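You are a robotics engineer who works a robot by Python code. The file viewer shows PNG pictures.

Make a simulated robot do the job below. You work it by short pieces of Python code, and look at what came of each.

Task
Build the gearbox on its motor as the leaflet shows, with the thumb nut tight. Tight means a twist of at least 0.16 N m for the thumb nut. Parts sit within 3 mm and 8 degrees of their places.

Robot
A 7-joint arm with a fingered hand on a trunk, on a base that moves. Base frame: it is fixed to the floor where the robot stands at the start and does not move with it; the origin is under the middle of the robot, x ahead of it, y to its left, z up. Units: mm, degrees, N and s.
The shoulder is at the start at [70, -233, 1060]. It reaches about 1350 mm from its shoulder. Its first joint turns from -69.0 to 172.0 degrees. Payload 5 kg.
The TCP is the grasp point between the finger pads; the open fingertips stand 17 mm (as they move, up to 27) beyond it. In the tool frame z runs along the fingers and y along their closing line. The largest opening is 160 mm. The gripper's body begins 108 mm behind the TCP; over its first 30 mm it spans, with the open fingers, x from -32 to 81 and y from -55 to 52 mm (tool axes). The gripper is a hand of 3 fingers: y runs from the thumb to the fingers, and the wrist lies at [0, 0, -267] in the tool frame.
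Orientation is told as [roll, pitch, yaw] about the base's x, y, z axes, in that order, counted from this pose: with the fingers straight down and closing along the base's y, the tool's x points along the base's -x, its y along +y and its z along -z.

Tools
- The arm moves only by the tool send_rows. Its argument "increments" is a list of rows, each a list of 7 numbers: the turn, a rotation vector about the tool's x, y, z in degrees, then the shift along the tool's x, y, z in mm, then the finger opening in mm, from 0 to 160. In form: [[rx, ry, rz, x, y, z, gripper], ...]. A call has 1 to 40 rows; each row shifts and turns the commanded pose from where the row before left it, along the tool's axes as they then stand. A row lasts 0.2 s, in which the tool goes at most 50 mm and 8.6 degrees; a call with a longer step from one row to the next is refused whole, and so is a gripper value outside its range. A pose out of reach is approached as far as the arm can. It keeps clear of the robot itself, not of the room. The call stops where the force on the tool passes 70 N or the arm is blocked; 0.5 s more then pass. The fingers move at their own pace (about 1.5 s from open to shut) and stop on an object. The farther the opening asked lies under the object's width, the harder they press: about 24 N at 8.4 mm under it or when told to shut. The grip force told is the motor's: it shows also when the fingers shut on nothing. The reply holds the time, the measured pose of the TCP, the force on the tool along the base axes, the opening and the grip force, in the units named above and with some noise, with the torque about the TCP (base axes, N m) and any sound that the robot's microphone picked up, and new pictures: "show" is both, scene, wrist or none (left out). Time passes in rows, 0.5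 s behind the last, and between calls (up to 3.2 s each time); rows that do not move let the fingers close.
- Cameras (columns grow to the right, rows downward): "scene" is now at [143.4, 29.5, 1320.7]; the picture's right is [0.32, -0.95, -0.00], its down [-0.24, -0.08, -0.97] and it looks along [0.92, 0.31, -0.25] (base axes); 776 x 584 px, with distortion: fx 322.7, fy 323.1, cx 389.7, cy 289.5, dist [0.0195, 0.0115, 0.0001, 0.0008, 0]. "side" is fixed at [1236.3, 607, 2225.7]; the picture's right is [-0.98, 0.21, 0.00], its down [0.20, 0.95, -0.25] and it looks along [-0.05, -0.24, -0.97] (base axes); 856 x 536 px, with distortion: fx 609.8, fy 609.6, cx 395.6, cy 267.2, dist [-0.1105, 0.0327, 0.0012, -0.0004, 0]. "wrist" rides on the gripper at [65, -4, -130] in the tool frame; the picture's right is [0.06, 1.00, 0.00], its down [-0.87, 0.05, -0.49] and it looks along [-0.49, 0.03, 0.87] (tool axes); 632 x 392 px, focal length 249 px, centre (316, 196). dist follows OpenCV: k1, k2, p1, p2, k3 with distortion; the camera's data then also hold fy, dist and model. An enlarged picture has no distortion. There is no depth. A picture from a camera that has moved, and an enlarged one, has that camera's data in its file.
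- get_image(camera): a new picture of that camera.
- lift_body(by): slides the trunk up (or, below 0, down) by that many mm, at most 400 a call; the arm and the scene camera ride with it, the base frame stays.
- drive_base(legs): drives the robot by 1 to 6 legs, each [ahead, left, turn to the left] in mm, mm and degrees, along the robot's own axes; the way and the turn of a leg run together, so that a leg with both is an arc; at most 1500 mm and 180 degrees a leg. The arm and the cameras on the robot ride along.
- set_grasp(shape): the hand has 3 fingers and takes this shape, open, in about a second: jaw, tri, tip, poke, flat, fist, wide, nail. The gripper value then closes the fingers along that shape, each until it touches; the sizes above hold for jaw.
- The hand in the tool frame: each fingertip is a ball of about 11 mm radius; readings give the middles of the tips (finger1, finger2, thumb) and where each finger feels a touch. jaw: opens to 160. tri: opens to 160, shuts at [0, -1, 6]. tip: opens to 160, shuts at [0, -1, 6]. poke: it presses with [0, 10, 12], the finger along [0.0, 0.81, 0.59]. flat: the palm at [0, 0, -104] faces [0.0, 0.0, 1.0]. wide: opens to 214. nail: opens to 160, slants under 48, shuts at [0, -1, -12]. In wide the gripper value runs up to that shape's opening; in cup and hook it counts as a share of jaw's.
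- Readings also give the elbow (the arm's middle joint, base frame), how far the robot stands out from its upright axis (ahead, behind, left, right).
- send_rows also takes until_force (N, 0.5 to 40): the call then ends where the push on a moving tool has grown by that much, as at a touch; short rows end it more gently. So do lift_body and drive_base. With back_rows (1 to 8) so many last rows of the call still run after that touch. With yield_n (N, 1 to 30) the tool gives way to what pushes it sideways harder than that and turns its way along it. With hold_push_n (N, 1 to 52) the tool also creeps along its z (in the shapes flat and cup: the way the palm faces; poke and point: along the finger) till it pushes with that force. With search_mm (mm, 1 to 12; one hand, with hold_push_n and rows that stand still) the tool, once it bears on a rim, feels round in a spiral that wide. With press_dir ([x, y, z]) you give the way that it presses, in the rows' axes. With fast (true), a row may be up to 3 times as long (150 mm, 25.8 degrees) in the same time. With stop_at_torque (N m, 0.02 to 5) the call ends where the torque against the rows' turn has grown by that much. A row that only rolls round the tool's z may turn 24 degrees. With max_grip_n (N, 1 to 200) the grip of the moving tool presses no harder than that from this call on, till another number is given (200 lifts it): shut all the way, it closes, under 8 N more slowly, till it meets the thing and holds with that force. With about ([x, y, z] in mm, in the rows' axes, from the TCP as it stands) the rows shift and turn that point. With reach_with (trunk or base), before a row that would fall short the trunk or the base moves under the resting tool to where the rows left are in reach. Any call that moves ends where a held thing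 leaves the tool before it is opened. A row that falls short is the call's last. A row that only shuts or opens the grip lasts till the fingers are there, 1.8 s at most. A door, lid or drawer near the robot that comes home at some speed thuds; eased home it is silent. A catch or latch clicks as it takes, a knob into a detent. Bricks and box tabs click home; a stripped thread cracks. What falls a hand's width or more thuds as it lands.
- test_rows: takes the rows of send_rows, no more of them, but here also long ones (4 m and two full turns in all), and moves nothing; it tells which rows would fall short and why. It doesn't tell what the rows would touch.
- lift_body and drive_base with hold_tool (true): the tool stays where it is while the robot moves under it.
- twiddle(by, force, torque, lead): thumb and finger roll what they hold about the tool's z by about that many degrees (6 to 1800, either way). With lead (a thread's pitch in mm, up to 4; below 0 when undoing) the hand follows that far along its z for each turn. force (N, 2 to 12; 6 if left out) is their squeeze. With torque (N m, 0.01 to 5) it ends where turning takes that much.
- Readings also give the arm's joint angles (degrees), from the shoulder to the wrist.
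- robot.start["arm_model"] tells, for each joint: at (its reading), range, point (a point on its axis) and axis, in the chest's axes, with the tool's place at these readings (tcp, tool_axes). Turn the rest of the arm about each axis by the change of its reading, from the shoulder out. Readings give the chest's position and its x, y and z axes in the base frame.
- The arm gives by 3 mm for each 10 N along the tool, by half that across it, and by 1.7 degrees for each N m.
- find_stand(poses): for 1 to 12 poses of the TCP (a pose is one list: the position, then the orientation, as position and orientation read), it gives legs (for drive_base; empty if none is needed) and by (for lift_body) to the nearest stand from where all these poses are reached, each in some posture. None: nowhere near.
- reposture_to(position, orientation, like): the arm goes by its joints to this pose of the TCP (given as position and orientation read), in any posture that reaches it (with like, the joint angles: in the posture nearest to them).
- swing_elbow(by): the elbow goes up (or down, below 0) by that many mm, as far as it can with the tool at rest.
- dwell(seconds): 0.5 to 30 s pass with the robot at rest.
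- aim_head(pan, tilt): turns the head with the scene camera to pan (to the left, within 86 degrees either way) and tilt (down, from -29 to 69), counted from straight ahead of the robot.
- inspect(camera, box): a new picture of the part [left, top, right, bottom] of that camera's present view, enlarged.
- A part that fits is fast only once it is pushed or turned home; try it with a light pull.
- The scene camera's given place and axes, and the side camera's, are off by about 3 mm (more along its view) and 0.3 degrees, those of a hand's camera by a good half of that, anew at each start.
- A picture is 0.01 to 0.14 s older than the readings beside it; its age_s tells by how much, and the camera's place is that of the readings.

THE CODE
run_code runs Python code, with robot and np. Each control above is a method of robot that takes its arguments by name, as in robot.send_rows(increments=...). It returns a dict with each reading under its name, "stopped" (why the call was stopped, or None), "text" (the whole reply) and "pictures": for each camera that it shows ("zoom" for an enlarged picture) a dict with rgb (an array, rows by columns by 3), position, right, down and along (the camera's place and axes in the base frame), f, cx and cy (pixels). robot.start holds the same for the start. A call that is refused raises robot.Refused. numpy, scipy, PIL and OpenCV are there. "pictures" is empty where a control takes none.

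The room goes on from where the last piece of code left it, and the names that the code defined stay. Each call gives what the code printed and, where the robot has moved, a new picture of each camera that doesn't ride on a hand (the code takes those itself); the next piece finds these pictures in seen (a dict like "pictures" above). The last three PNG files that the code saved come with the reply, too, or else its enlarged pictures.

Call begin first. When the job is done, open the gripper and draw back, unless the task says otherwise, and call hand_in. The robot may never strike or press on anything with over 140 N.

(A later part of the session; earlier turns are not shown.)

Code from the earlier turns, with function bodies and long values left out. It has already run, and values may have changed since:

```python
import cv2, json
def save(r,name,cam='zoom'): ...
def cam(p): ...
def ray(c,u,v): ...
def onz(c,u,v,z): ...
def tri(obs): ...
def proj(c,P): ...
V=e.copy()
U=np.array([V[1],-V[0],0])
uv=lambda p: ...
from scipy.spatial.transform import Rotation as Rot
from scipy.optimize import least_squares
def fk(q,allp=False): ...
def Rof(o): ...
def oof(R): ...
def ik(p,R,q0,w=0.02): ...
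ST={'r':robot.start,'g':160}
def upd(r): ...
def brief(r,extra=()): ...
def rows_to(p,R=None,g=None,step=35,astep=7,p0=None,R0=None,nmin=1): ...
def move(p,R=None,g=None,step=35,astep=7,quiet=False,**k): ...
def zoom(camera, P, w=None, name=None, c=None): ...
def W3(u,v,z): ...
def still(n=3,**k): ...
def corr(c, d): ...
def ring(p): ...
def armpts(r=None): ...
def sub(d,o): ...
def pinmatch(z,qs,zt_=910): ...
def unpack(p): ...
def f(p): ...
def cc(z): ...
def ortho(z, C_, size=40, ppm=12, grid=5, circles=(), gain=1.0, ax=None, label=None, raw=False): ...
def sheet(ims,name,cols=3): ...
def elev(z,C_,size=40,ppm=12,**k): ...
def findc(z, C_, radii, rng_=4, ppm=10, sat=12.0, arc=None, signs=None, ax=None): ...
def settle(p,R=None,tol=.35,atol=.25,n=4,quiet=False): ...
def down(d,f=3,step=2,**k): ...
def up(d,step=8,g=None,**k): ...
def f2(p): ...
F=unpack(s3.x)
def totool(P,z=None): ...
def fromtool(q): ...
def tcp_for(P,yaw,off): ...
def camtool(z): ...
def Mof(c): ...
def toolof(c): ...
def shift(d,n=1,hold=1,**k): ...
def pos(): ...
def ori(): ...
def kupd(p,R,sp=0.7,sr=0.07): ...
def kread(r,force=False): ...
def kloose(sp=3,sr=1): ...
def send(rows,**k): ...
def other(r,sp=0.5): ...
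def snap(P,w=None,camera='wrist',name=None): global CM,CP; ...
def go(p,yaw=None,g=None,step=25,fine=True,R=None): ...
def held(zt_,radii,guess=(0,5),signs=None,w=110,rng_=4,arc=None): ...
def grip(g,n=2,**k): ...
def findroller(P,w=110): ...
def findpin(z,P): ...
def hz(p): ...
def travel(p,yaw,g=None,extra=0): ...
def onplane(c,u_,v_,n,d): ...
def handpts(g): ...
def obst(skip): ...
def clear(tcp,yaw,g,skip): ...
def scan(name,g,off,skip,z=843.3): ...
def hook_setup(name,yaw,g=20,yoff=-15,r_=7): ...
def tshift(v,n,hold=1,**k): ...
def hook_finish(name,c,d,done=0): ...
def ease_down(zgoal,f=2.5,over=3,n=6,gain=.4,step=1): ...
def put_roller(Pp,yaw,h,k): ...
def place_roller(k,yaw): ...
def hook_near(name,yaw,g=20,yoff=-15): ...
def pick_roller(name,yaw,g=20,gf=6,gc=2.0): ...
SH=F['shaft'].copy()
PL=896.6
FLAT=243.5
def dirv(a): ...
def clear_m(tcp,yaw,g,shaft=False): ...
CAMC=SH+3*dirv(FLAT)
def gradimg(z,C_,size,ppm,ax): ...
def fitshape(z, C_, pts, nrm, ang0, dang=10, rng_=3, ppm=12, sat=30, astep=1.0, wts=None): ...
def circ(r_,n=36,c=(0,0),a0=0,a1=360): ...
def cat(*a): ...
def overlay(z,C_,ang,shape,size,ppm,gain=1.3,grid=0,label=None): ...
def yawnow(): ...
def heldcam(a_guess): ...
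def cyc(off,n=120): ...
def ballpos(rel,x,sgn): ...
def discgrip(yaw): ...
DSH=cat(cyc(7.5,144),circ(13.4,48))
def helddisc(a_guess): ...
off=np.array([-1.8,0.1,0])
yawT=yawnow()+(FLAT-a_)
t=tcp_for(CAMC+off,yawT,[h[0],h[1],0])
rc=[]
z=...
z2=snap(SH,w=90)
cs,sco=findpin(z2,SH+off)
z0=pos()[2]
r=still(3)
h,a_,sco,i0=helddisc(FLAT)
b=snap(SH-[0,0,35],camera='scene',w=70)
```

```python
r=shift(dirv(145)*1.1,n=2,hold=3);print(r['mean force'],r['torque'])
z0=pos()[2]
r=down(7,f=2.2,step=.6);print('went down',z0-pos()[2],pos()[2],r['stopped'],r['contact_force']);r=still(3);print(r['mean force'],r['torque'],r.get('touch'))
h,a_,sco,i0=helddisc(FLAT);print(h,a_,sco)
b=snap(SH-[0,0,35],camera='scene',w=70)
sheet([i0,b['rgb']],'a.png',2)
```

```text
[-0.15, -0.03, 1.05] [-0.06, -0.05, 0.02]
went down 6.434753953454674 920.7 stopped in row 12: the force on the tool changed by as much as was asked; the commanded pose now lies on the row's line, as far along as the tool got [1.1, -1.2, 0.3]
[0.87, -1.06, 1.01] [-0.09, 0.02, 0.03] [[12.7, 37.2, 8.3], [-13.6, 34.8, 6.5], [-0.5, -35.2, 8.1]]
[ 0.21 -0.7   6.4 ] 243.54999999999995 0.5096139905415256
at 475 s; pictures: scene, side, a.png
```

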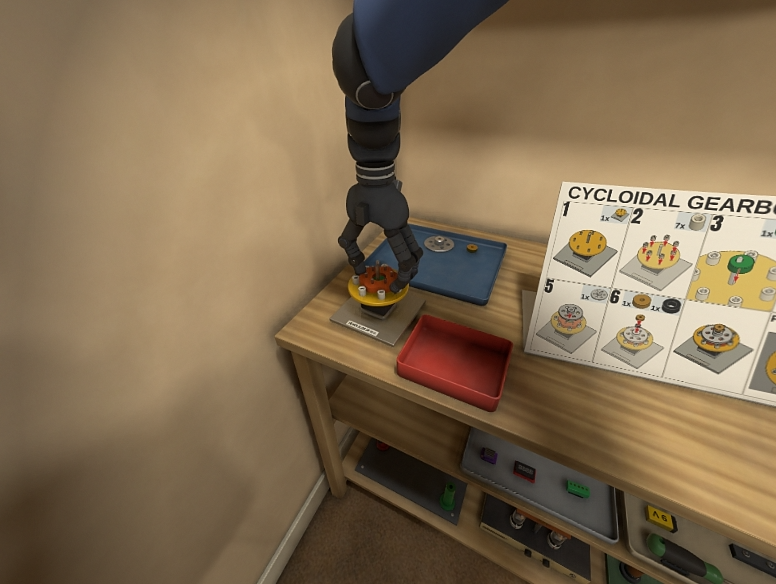

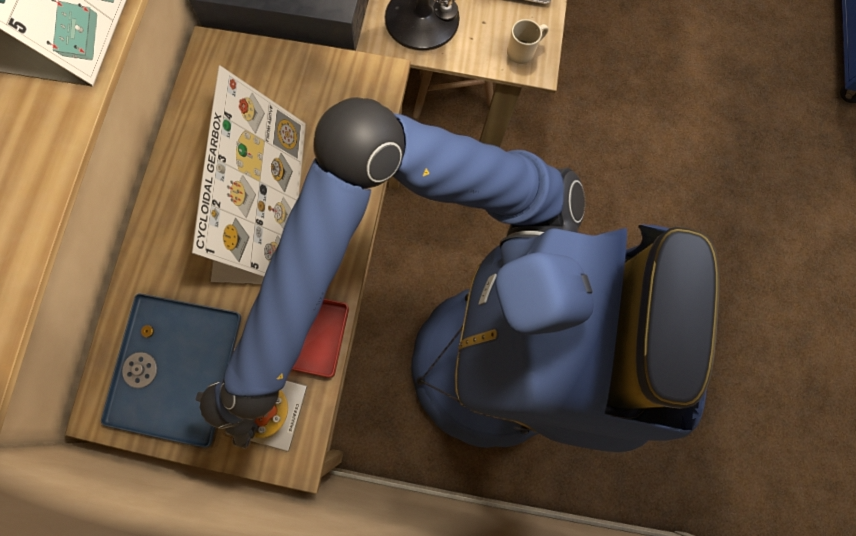

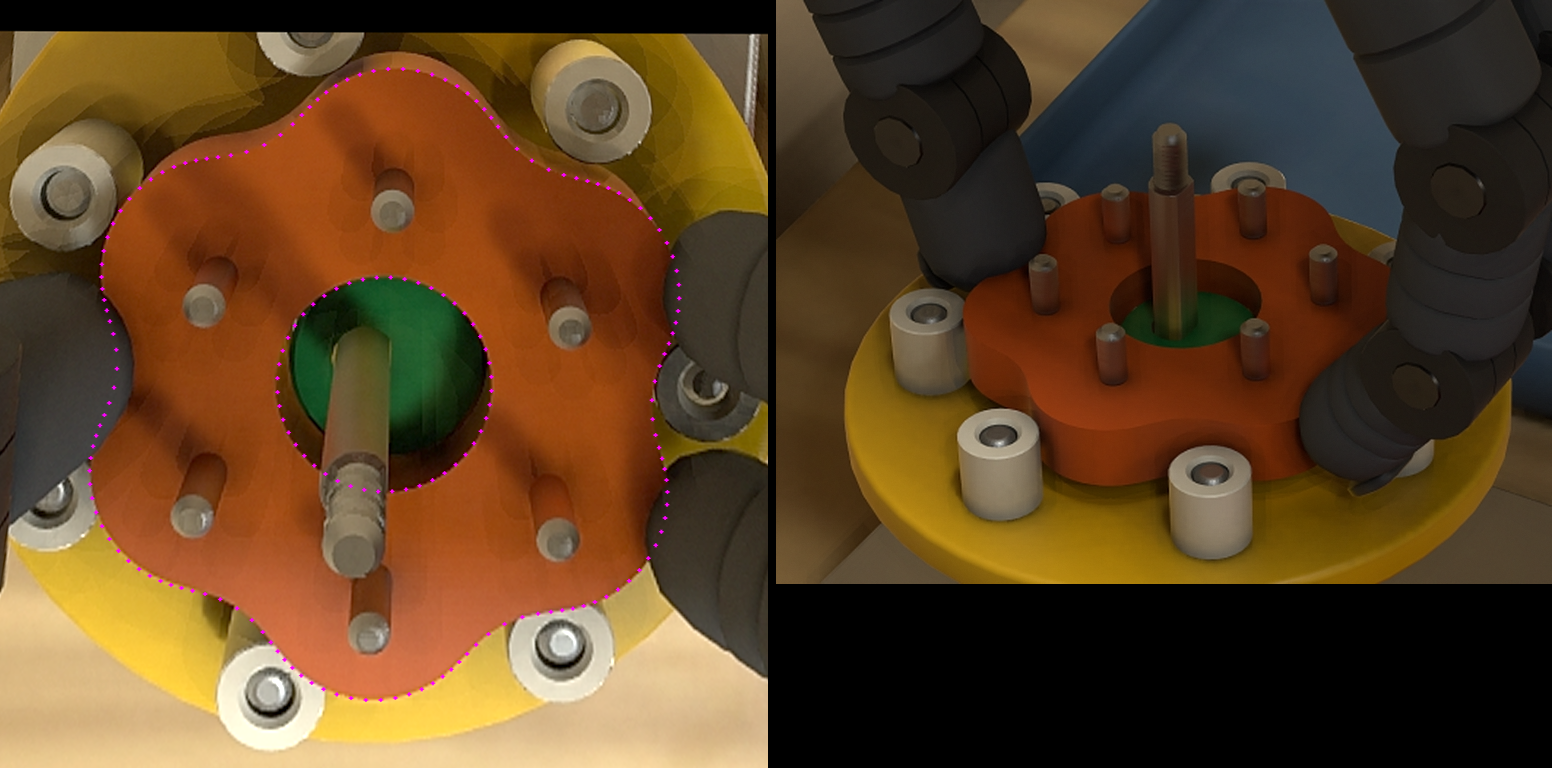

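```python
r=grip(80,3);brief(r,['touch'])
up(20,step=4);go([*pos()[:2],985],fine=False)
go(W3(1260,1060,985),70,g=40,fine=False)
go(tcp_for(SH,-23,[55,-4,0])*[1,1,0]+[0,0,980],-23,g=60)
z=snap(SH-[0,0,42],w=280)
rc=[findc(z,F[f'p{k}'],[6.9,3.35],signs=[0,0],rng_=2.5) for k in range(7)]
m=np.mean([c for c,_ in rc],0);print('ring centre',m-SH,[round(float(s_),2) for _,s_ in rc])
dc,da,sco=fitshape(z,CAMC*[1,1,0]+[0,0,PL+12],*DSH,FLAT,dang=3,astep=.5,ppm=8);print(dc-m,da,sco)
b=snap(SH-[0,0,35],camera='scene',w=70)
sheet([overlay(z,dc,da,DSH,110,7),b['rgb']],'a.png',2)
```

```text
time_s=476.9 | position=[1513.6, 523.2, 920.6] | orientation=[0.1, 0.0, 152.9] | contact_force=[0.0, -0.1, -0.1] | torque=[0.0, -0.03, -0.01] | opening=80.2 | gripper_force=0.2 | stopped=None | touch=None
ring centre [ -0.05   0.25 -40.37] [0.68, 0.7, 0.33, 0.52, 0.69, 0.68, 0.66]
[-1.19 -2.24 -2.05] 244.04999999999995 0.6115600050626105
at 486 s; pictures: scene, side, a.png
```

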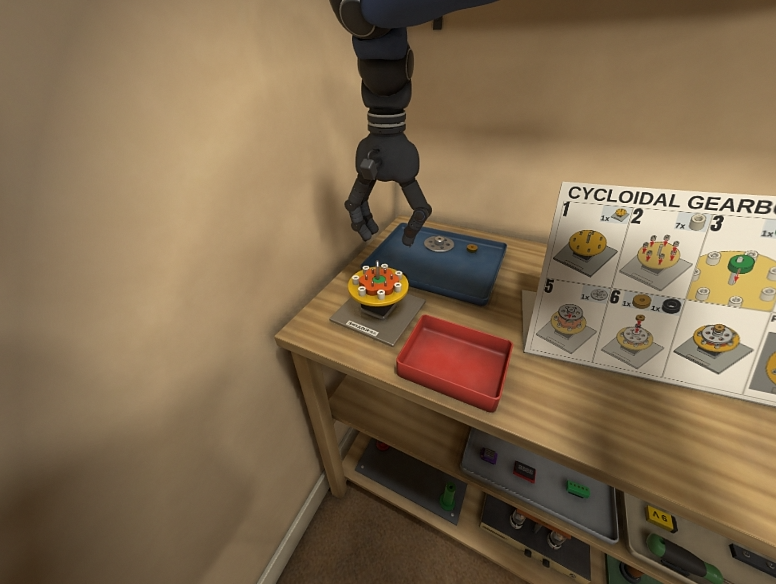

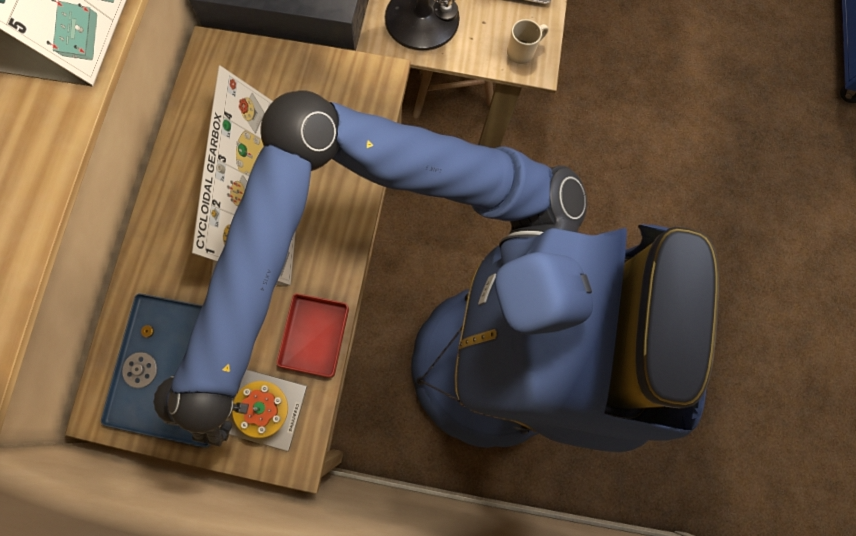

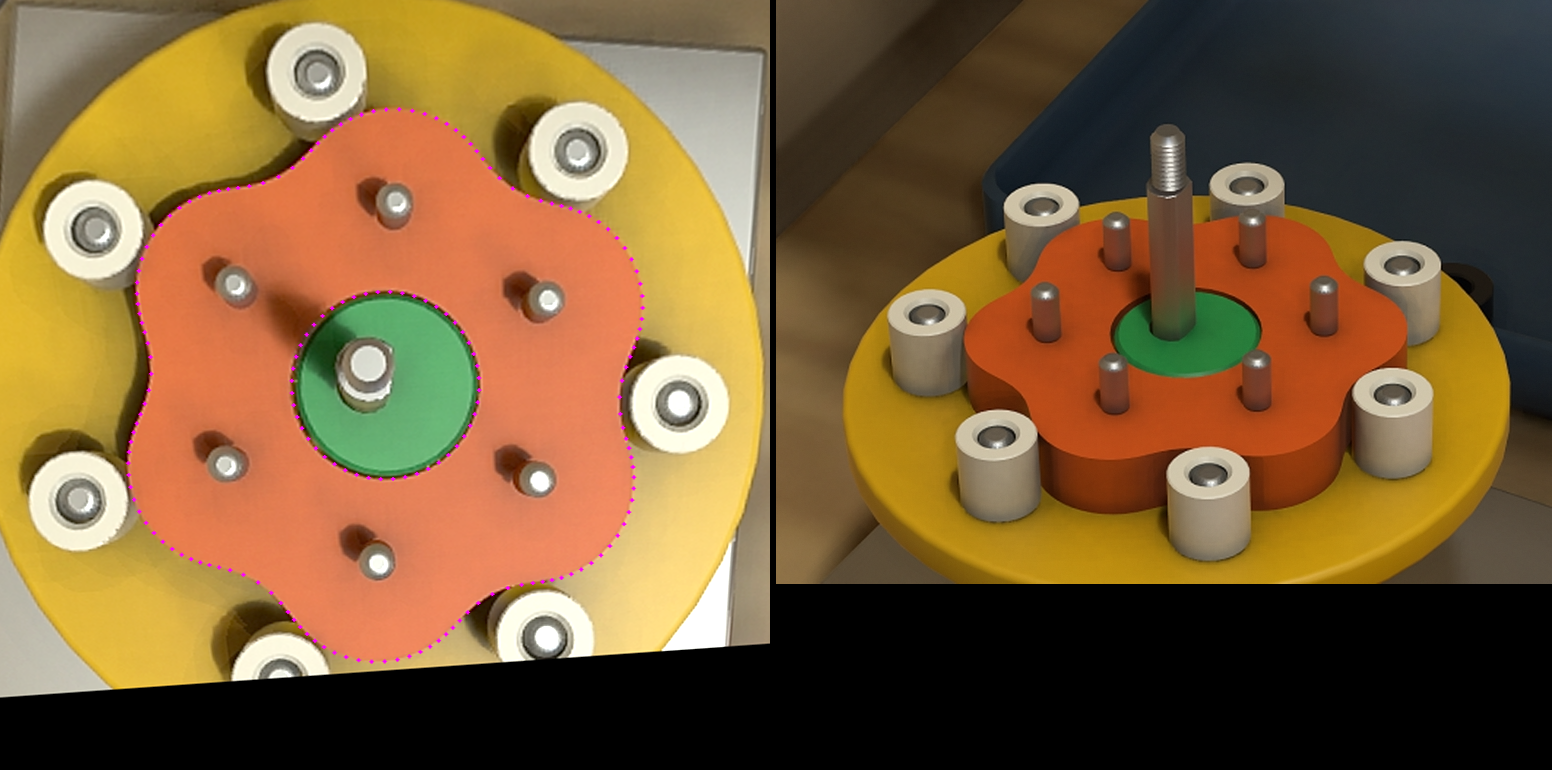

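```python
HB=F['hub'].copy()
travel(tcp_for(HB,-23,[0,-2,42]),-23,g=70)
print(ST['r']['joint angles'],armpts())
z=snap(HB-[0,0,15],w=260)
b=snap(HB-[0,0,10],camera='scene',w=50)
sheet([ortho(z,HB*[1,1,0]+[0,0,830],size=100,ppm=9,grid=5,gain=1.3),elev(b,HB,size=100,ppm=9,gain=1.3)],'a.png')
```

```text
[118.8, -18.5, -130.0, 51.2, -67.0, 51.3, 70.2] [[1150.    766.41 1289.81]
 [1426.69 1081.39 1215.28]
 [1495.96 1056.29 1156.55]
 [1496.04 1056.1  1101.55]]
at 490 s; pictures: scene, side, a.png
```

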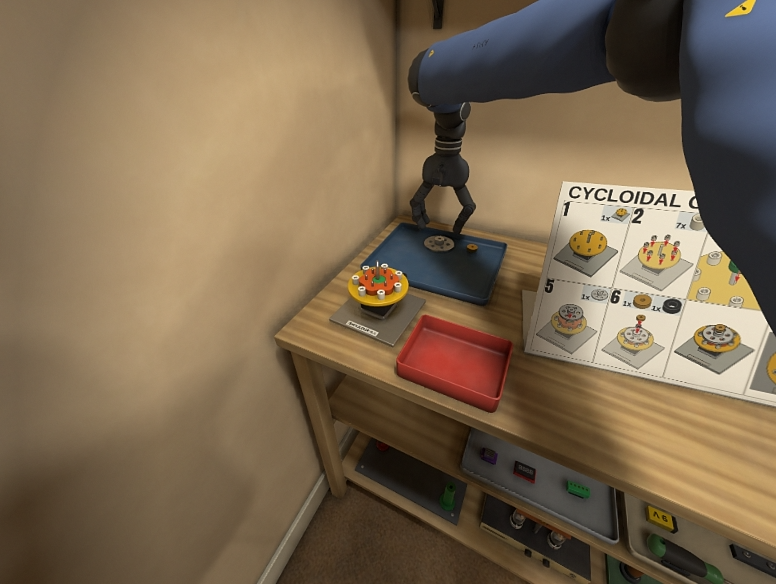

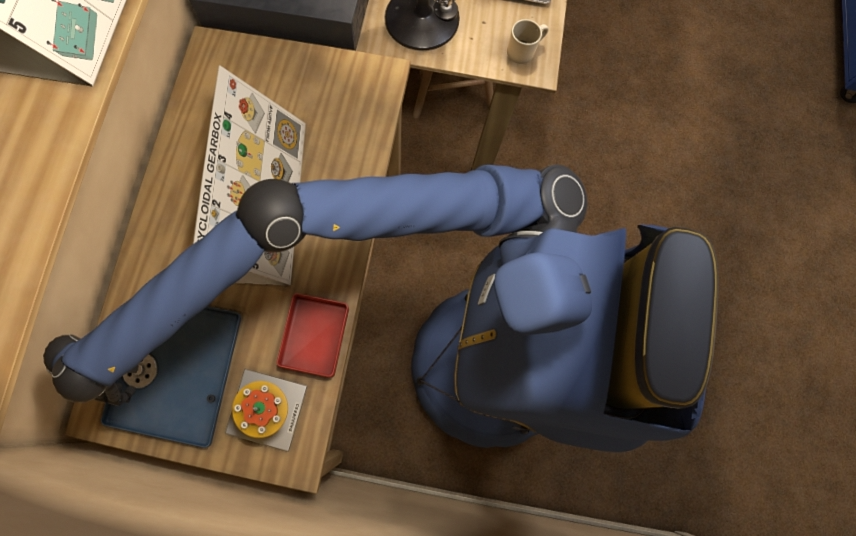

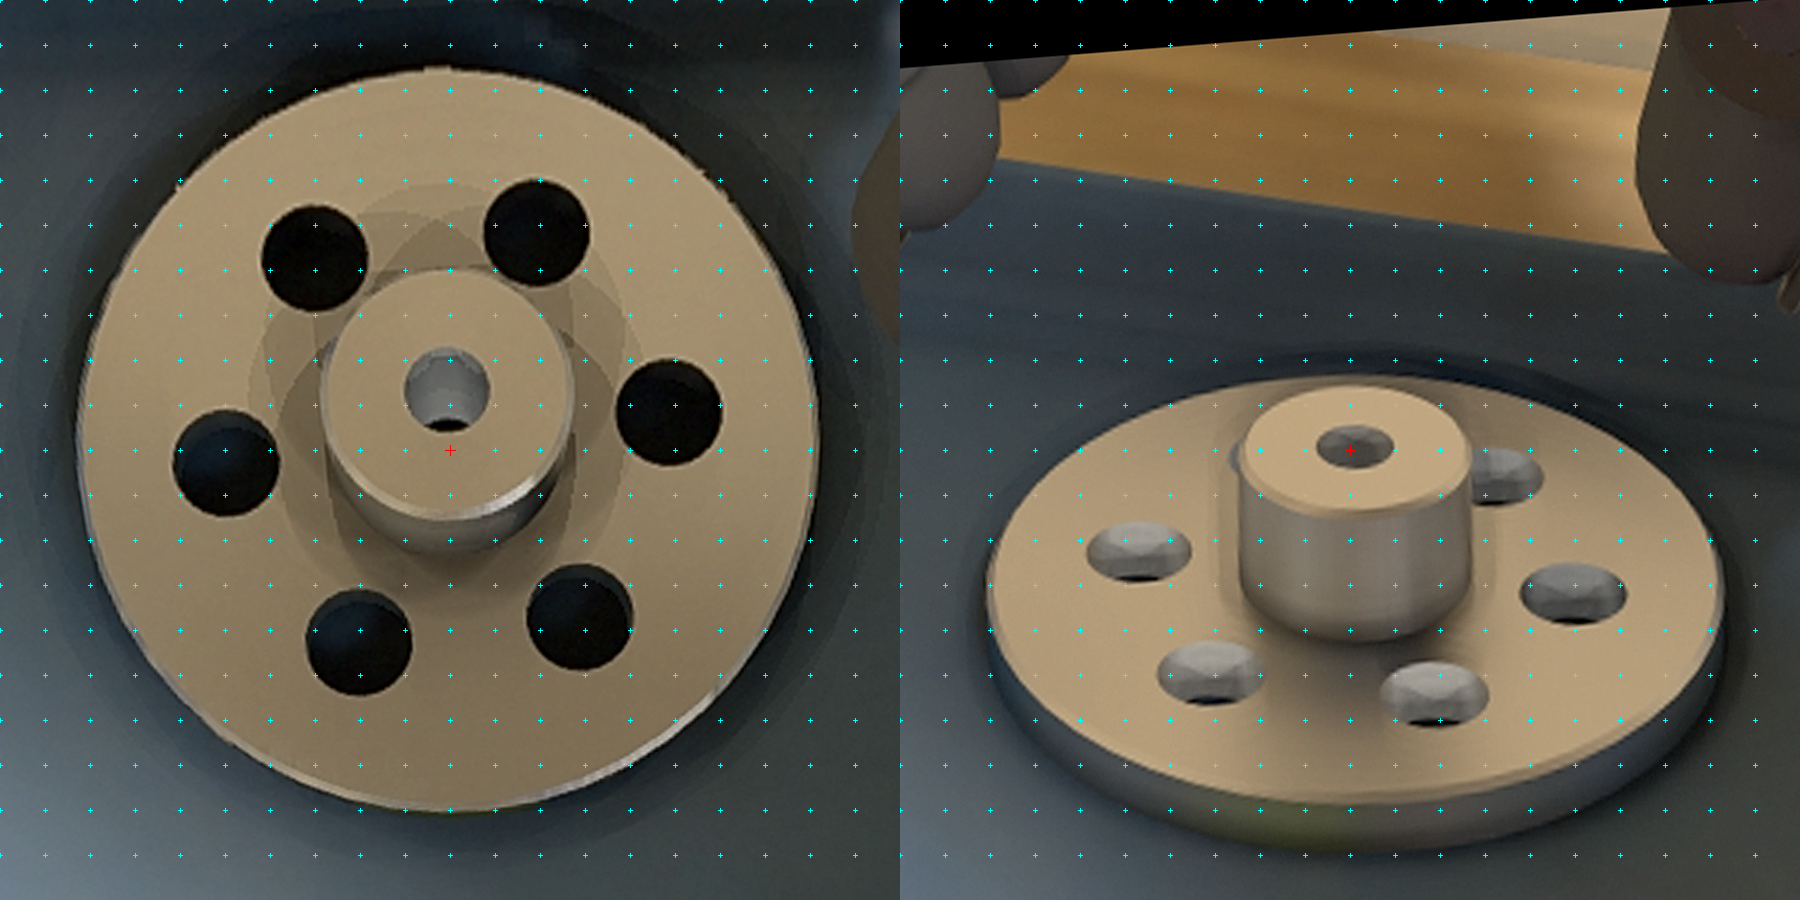

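```python
PSH=cat(*[circ(5.85,20,c=24.6*dirv(60*k)[:2]) for k in range(6)],circ(40.3,60))
PT=HB*[1,1,0]+[0,0,830.8]
pc,pa,sco=fitshape(z,PT,*PSH,13.5,dang=3,astep=.5,ppm=8);print(pc-PT,pa,sco)
hc,sco=findc(z,HB,[4.35,12.3],rng_=3);print(hc-HB,sco)
yaw=-30
t=tcp_for(pc,yaw,[0,1.5,0]);t[2]=875;go(t,yaw,g=32)
t[2]=854;r=send(rows_to(t,Rof([0,0,yaw]),step=4),until_force=3);assert not r['stopped']
r=down(6.5,f=2,step=.8);print('plate at tcp z',pos()[2],r['stopped'] is not None,r.get('touch'));up(.3)
zg=pos()[2]
r=grip(5,1,max_grip_n=14);r=still(5);print('grip',r['opening'],r['gripper_force'],r.get('touch'),r['mean force'])
up(8,step=2);r=still(3);print(r['opening'],r['gripper_force'],r.get('touch'),r['fingertips'],r['mean force'])
ZP=zg-830.8;print(ZP)
def heldplate(a_guess):
    z=snap(fromtool([0,1,ZP]),w=250);c_,a_,sco=fitshape(z,fromtool([0,1,ZP]),*PSH,a_guess,dang=5,astep=.5,ppm=8)
    z2=snap(fromtool([0,1,ZP-15]),w=105);hc,s2=findc(z2,fromtool([0,1,ZP-15]),[4.35,12.3],rng_=3)
    print('   bore',totool(hc),round(s2,2))
    return totool(c_),a_,sco,overlay(z,c_,a_,PSH,96,8)
h,a_,sco,i0=heldplate(pa);print(h,a_,sco)
b=snap(fromtool([0,0,10]),camera='scene',w=60)
sheet([i0,b['rgb']],'a.png')
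```

```text
[ 1.1 -0.2  0. ] 13.349999999999998 0.7267895640143323
[0.76 0.   0.  ] 0.5030673644603121
plate at tcp z 848.0 True None
grip 18.4 10.0 [[11.1, 12.2, 5.1], [-7.2, 12.0, 5.0], [-0.6, -9.6, 5.0]] [0.08, -0.01, 0.03]
17.4 14.2 [[11.3, 11.9, 6.1], [-8.3, 11.1, 5.0], [0.2, -10.1, 4.9]] [[14.9, 19.3, 5.6], [-14.7, 15.2, 4.9], [0.1, -18.8, 3.7]] [0.0, -0.01, -1.12]
17.250410612430187
   bore [1.95 2.98 2.25] 0.34
[ 1.34  3.11 17.25] 17.50000000000001 0.3454271563386455
at 500 s; pictures: scene, side, a.png
```

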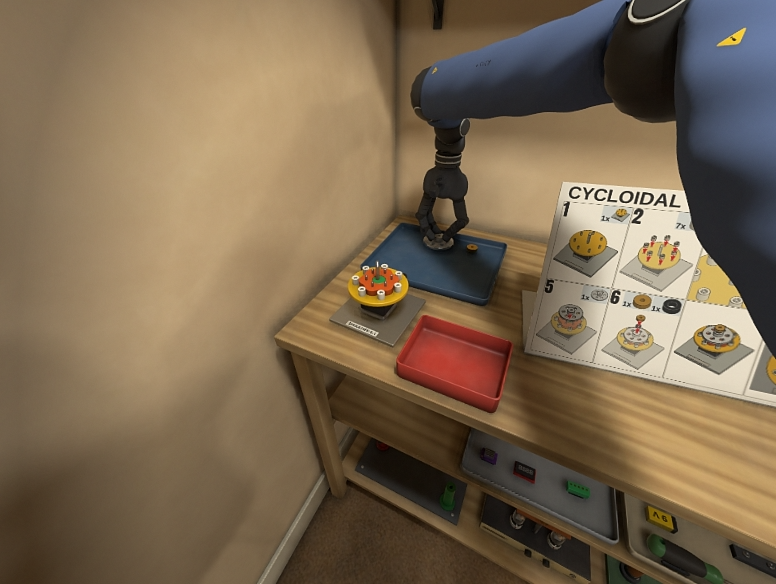

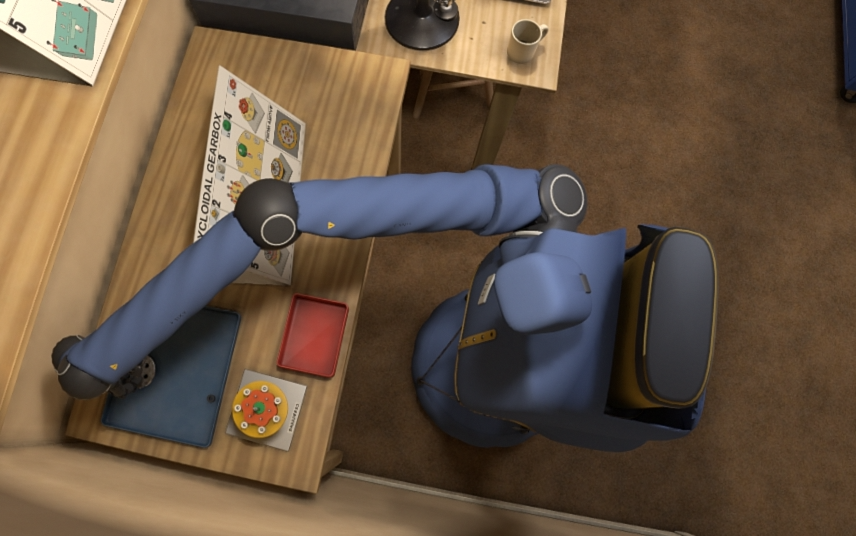

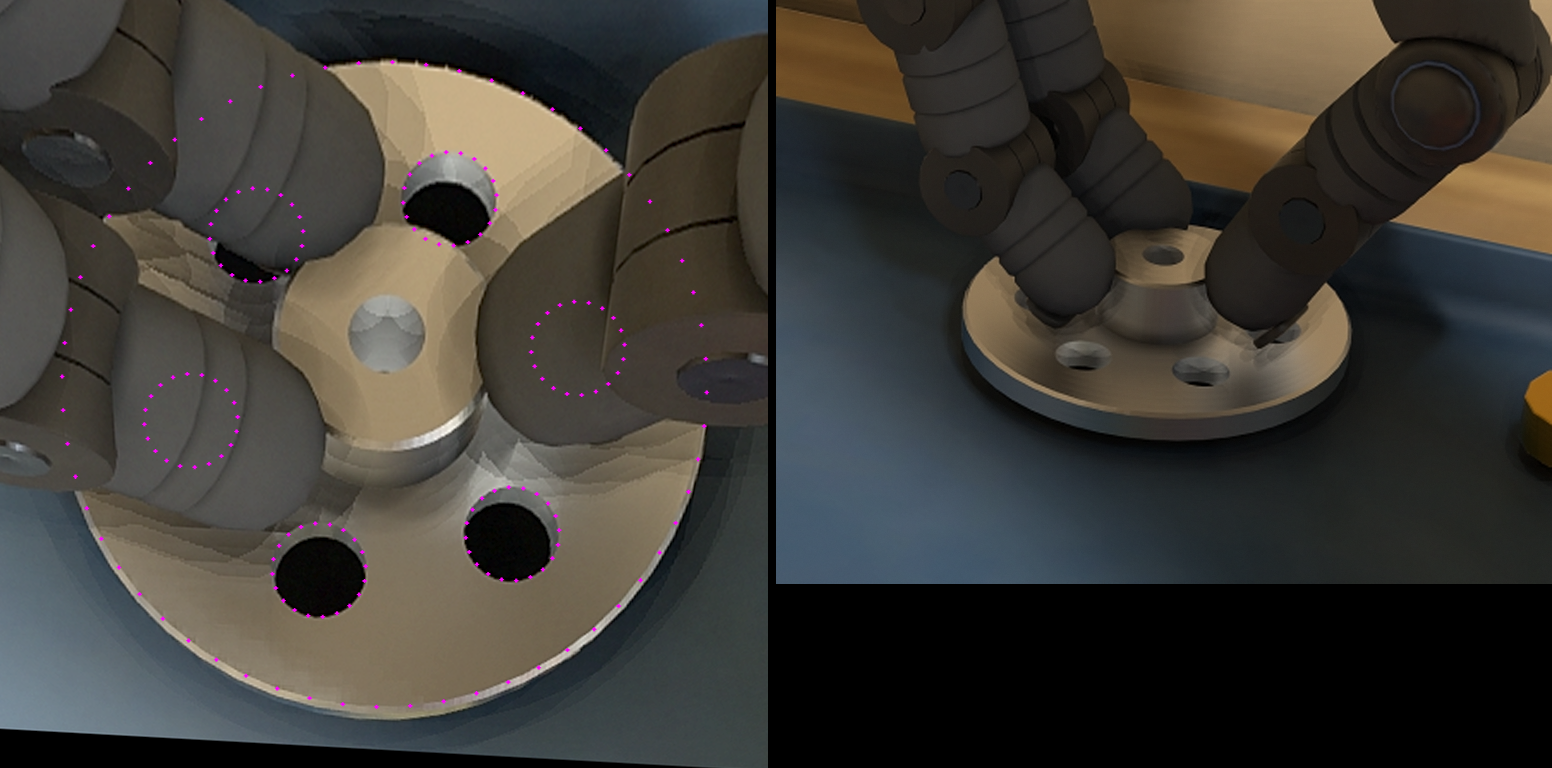

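```python
def rapid(z,parts,p0,R0,iters=5,w0=7,free=(1,1,1,1,1,1)):
    # parts: list of ((pts,nrm),height); pose p0,R0 in the base frame
    P=np.vstack([np.c_[s[0],np.full(len(s[0]),h_)] for s,h_ in parts]);N=np.vstack([np.c_[s[1],np.zeros(len(s[1]))] for s,_ in parts])
    c=cc(z);im=cv2.GaussianBlur(np.log(z['rgb'].astype(np.float32)+12)*60,(0,0),.9);p,R=np.array(p0,float),R0.copy();fr=np.array(free,float)
    for it in range(iters):
        w=max(2.5,w0*0.65**it);W=p+P@R.T;q=proj(c,W);T=np.cross([0,0,1],N);tq=proj(c,W+T@R.T*.1)-q;tq/=np.linalg.norm(tq,axis=1)[:,None];n=np.c_[tq[:,1],-tq[:,0]]
        s_=np.arange(-w,w+.01,.25);prof_=0
        for k in (-1.5,0,1.5):
            m=(q[:,None]+n[:,None]*s_[None,:,None]+tq[:,None]*k).astype(np.float32);prof_=prof_+cv2.remap(im,m[...,0],m[...,1],cv2.INTER_CUBIC)/3
        g=np.linalg.norm(np.gradient(prof_,.25,axis=1),axis=2);j=g.argmax(1);gm=g.max(1)
        H,Wd=im.shape[:2];ok=(gm>5)&(j>0)&(j<len(s_)-1)&(q[:,0]>w+2)&(q[:,0]<Wd-w-2)&(q[:,1]>w+2)&(q[:,1]<H-w-2)
        e=q+n*s_[j][:,None]
        def f(x):
            x=x*fr;return np.r_[(((proj(c,p+x[:3]+P[ok]@(Rot.from_rotvec(np.radians(x[3:])).as_matrix()@R).T)-e[ok])*n[ok]).sum(1)),x*.02]
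        s=least_squares(f,np.zeros(6),loss='cauchy',f_scale=.5);x=s.x*fr;p=p+x[:3];R=Rot.from_rotvec(np.radians(x[3:])).as_matrix()@R
    return p,R,int((np.abs(s.fun[:-6])<.7).sum()),len(P)
def Rz(a): return Rot.from_euler('z',a,degrees=True).as_matrix()
PLP=[(cat(*[circ(5.85,24,c=24.6*dirv(60*k)[:2]) for k in range(6)]),0),(circ(40.3,90),0),(circ(4.35,24),15),(circ(12.3,40),15)]
def plate6(h,a_):
    z=snap(fromtool([0,1,ZP]),w=220);p,R,n,N=rapid(z,PLP,fromtool(h),Rz(a_))
    print('plate',totool(p),'tilt(world)',np.degrees(R[:2,2]),'angle',np.degrees(np.arctan2(R[1,0],R[0,0])),n,N);return p,R
plate6(h,a_)
PA=da+30-240;print(PA)
yawT=yawnow()+PA-a_
go([*pos()[:2],885],step=10,fine=False)
t=tcp_for(SH,yawT,[h[0],h[1],0]);t[2]=988;travel(t,yawT,extra=5)
h,a_,sco,i0=heldplate(PA);print(h,a_,sco);p,R=plate6(h,a_)
b=snap(SH,camera='scene',w=70)
sheet([i0,b['rgb']],'a.png')
```

```text
plate [ 1.03  3.14 18.45] tilt(world) [-1.2   0.12] angle 17.668128941358113 132 298
34.049999999999955
   bore [1.98 3.06 2.26] 0.41
[ 1.36  3.25 17.26] 34.39999999999996 0.3198236437432936
plate [ 1.08  3.27 18.26] tilt(world) [-1.46 -0.56] angle 34.49245406783779 116 298
at 506 s; pictures: scene, side, a.png
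```

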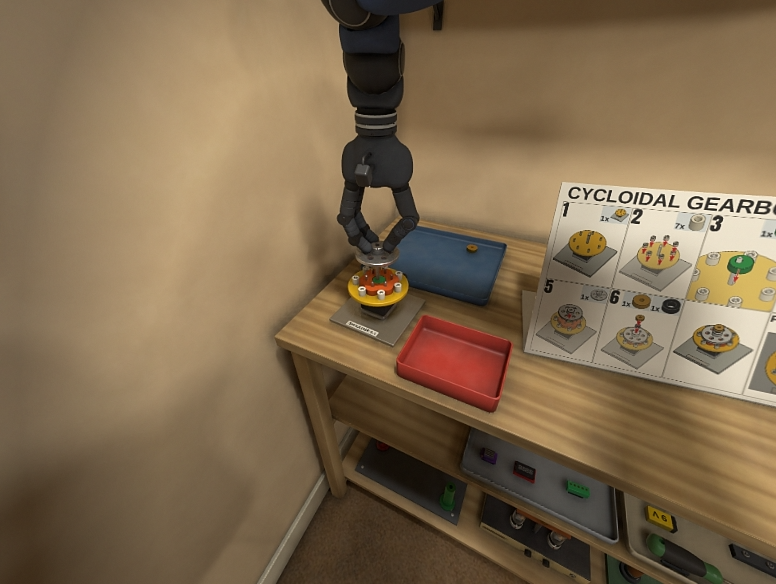

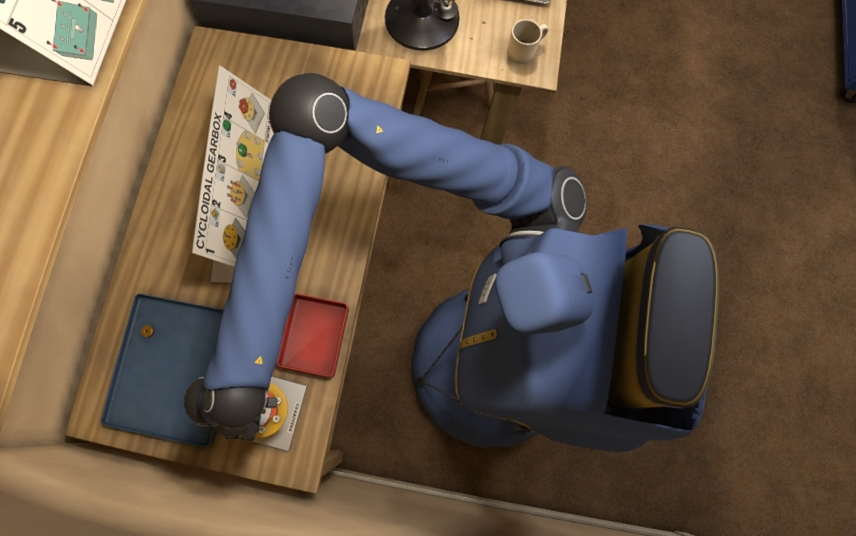

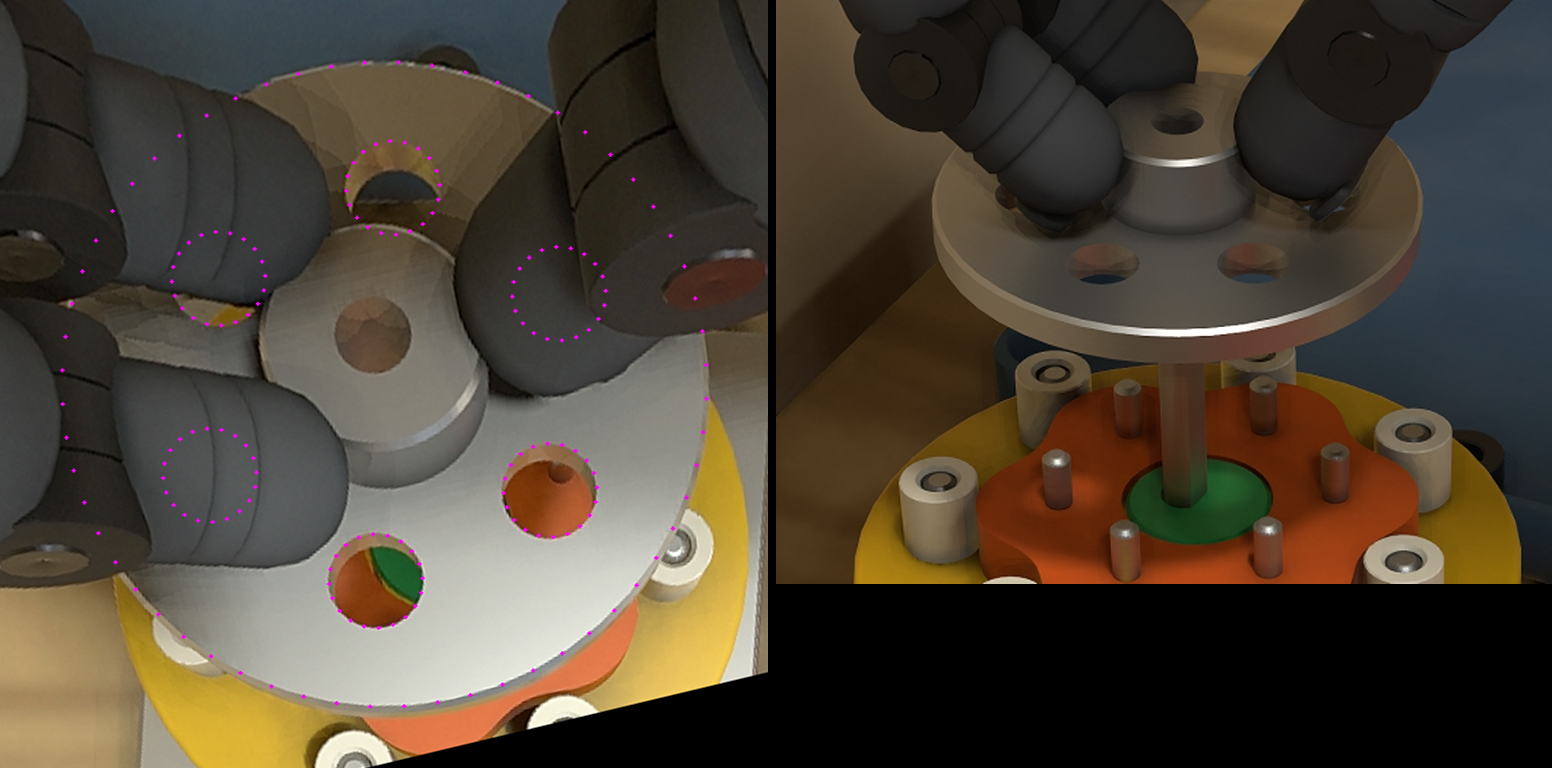

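```python
nz=R[:,2];ax_=np.cross(nz,[0,0,1]);Rc=Rz(PA-np.degrees(np.arctan2(R[1,0],R[0,0])))@Rot.from_rotvec(ax_*0.9).as_matrix()
RT=Rc@ori();hb=totool(p-6*nz);print(oof(RT),hb)
def tcpR(P,R_,off): return np.asarray(P,float)-R_@np.asarray(off,float)
go(tcpR(SH,RT,[53,0,34]),R=RT,step=15)
z2=snap(SH,w=90);cs,sco=findpin(z2,SH);print('shaft',cs-SH,sco)
i1=ortho(z2,cs-[0,0,1.2],size=18,ppm=28,grid=0,circles=[(0,0,3)],gain=1.4)
assert sco>.3
go(tcpR(cs+[0,0,7],RT,hb),R=RT,step=15);go(tcpR(cs+[0,0,2.5],RT,hb),R=RT)
z0=pos()[2]
r=down(24,f=2.5,step=1);print('went down',z0-pos()[2],pos()[2],r['stopped']);r=still(3);print(r['mean force'],r['torque'])
p,R=plate6(totool(fromtool([1.05,3.25,18.3])),PA)
z=snap(fromtool([0,1,3]),w=105);b=snap(SH-[0,0,15],camera='scene',w=70)
sheet([i1,ortho(z,fromtool([1.3,3.2,3.3]),size=30,ppm=18,grid=2,gain=1.3),b['rgb']],'a.png',2)
```

```text
[ -0.6    1.19 -13.91] [ 0.94  3.34 24.26]
shaft [-0.5   0.31  0.  ] 0.6317853983112053
went down 24.228551559489347 953.7012243768564 None
[0.47, 0.28, -0.76] [0.02, -0.05, 0.0]
plate [ 0.73  3.59 18.31] tilt(world) [-2.03 -1.12] angle 33.9937784833089 125 298
at 516 s; pictures: scene, side, a.png
```

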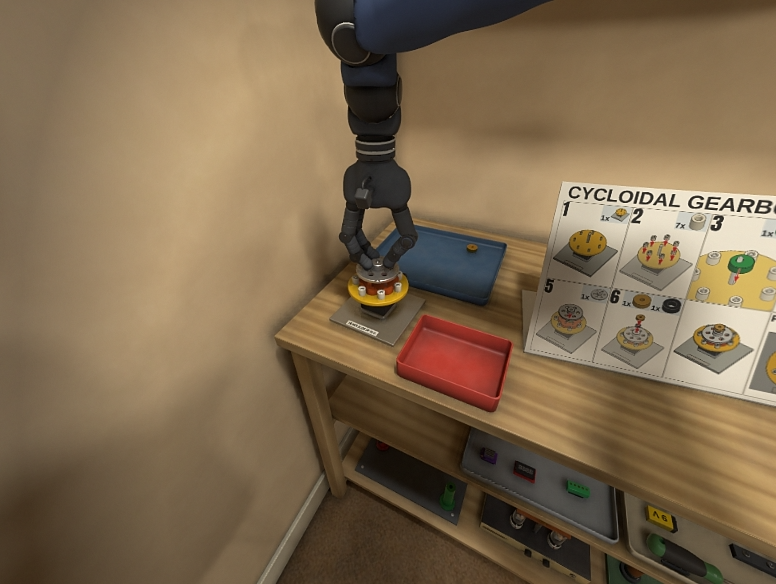

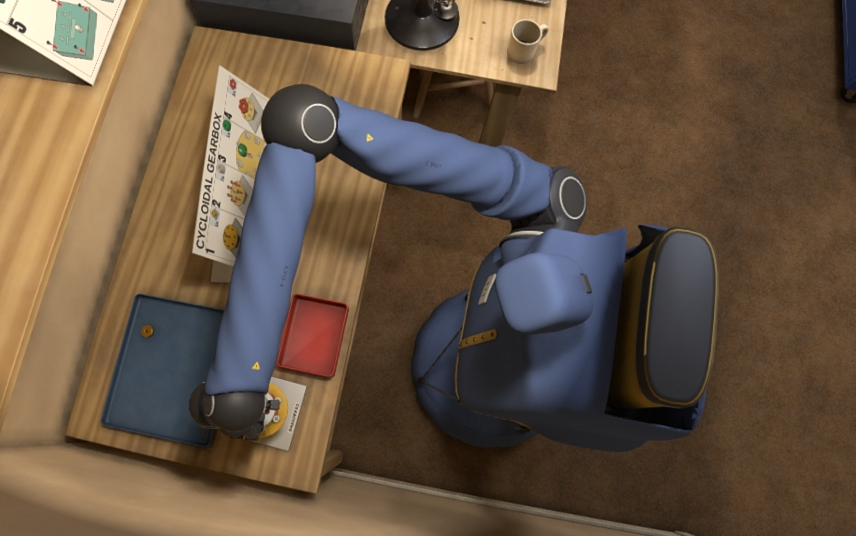

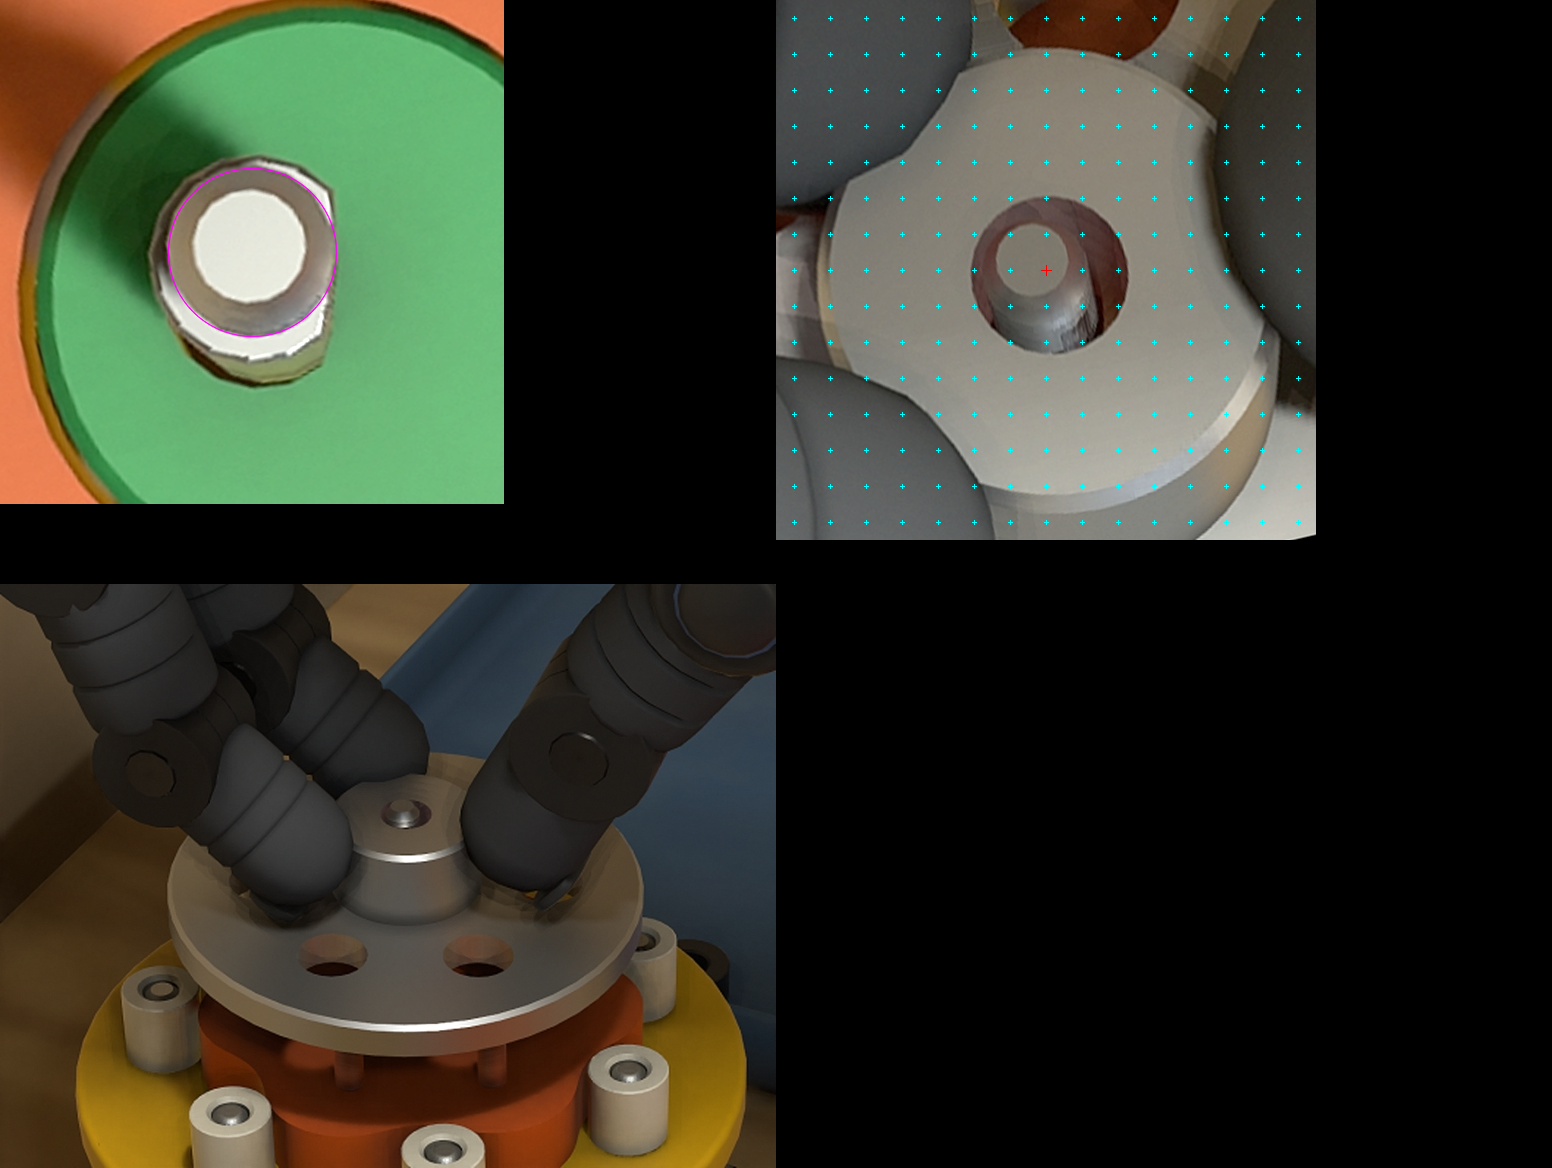

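```python
shift(V*.5+U*.2)
z0=pos()[2]
r=down(23,f=2.5,step=1);print('went down',z0-pos()[2],pos()[2],r['stopped']);r=still(3);print(r['mean force'],r['torque'],r.get('touch'))
p,R=plate6(totool(fromtool([1.05,3.25,18.3])),PA);print(p)
z=snap(fromtool([0,1,18]),w=220);b=snap(SH-[0,0,30],camera='scene',w=70)
sheet([ortho(z,p,size=100,ppm=7,grid=0,gain=1.3),b['rgb']],'a.png',2)
```

```text
went down 16.963077919653415 936.7 stopped in row 19: the force on the tool changed by as much as was asked; the commanded pose now lies on the row's line, as far along as the tool got
[1.37, -0.63, 0.51] [-0.06, -0.03, 0.0] [[10.7, 12.5, 6.3], [-8.4, 9.9, 4.5], [-0.2, -10.5, 8.0]]
plate [ 0.7   3.4  18.76] tilt(world) [-1.77 -1.13] angle 34.64829536916381 128 298
[1517.43  525.7   918.34]
at 521 s; pictures: scene, side, a.png
```

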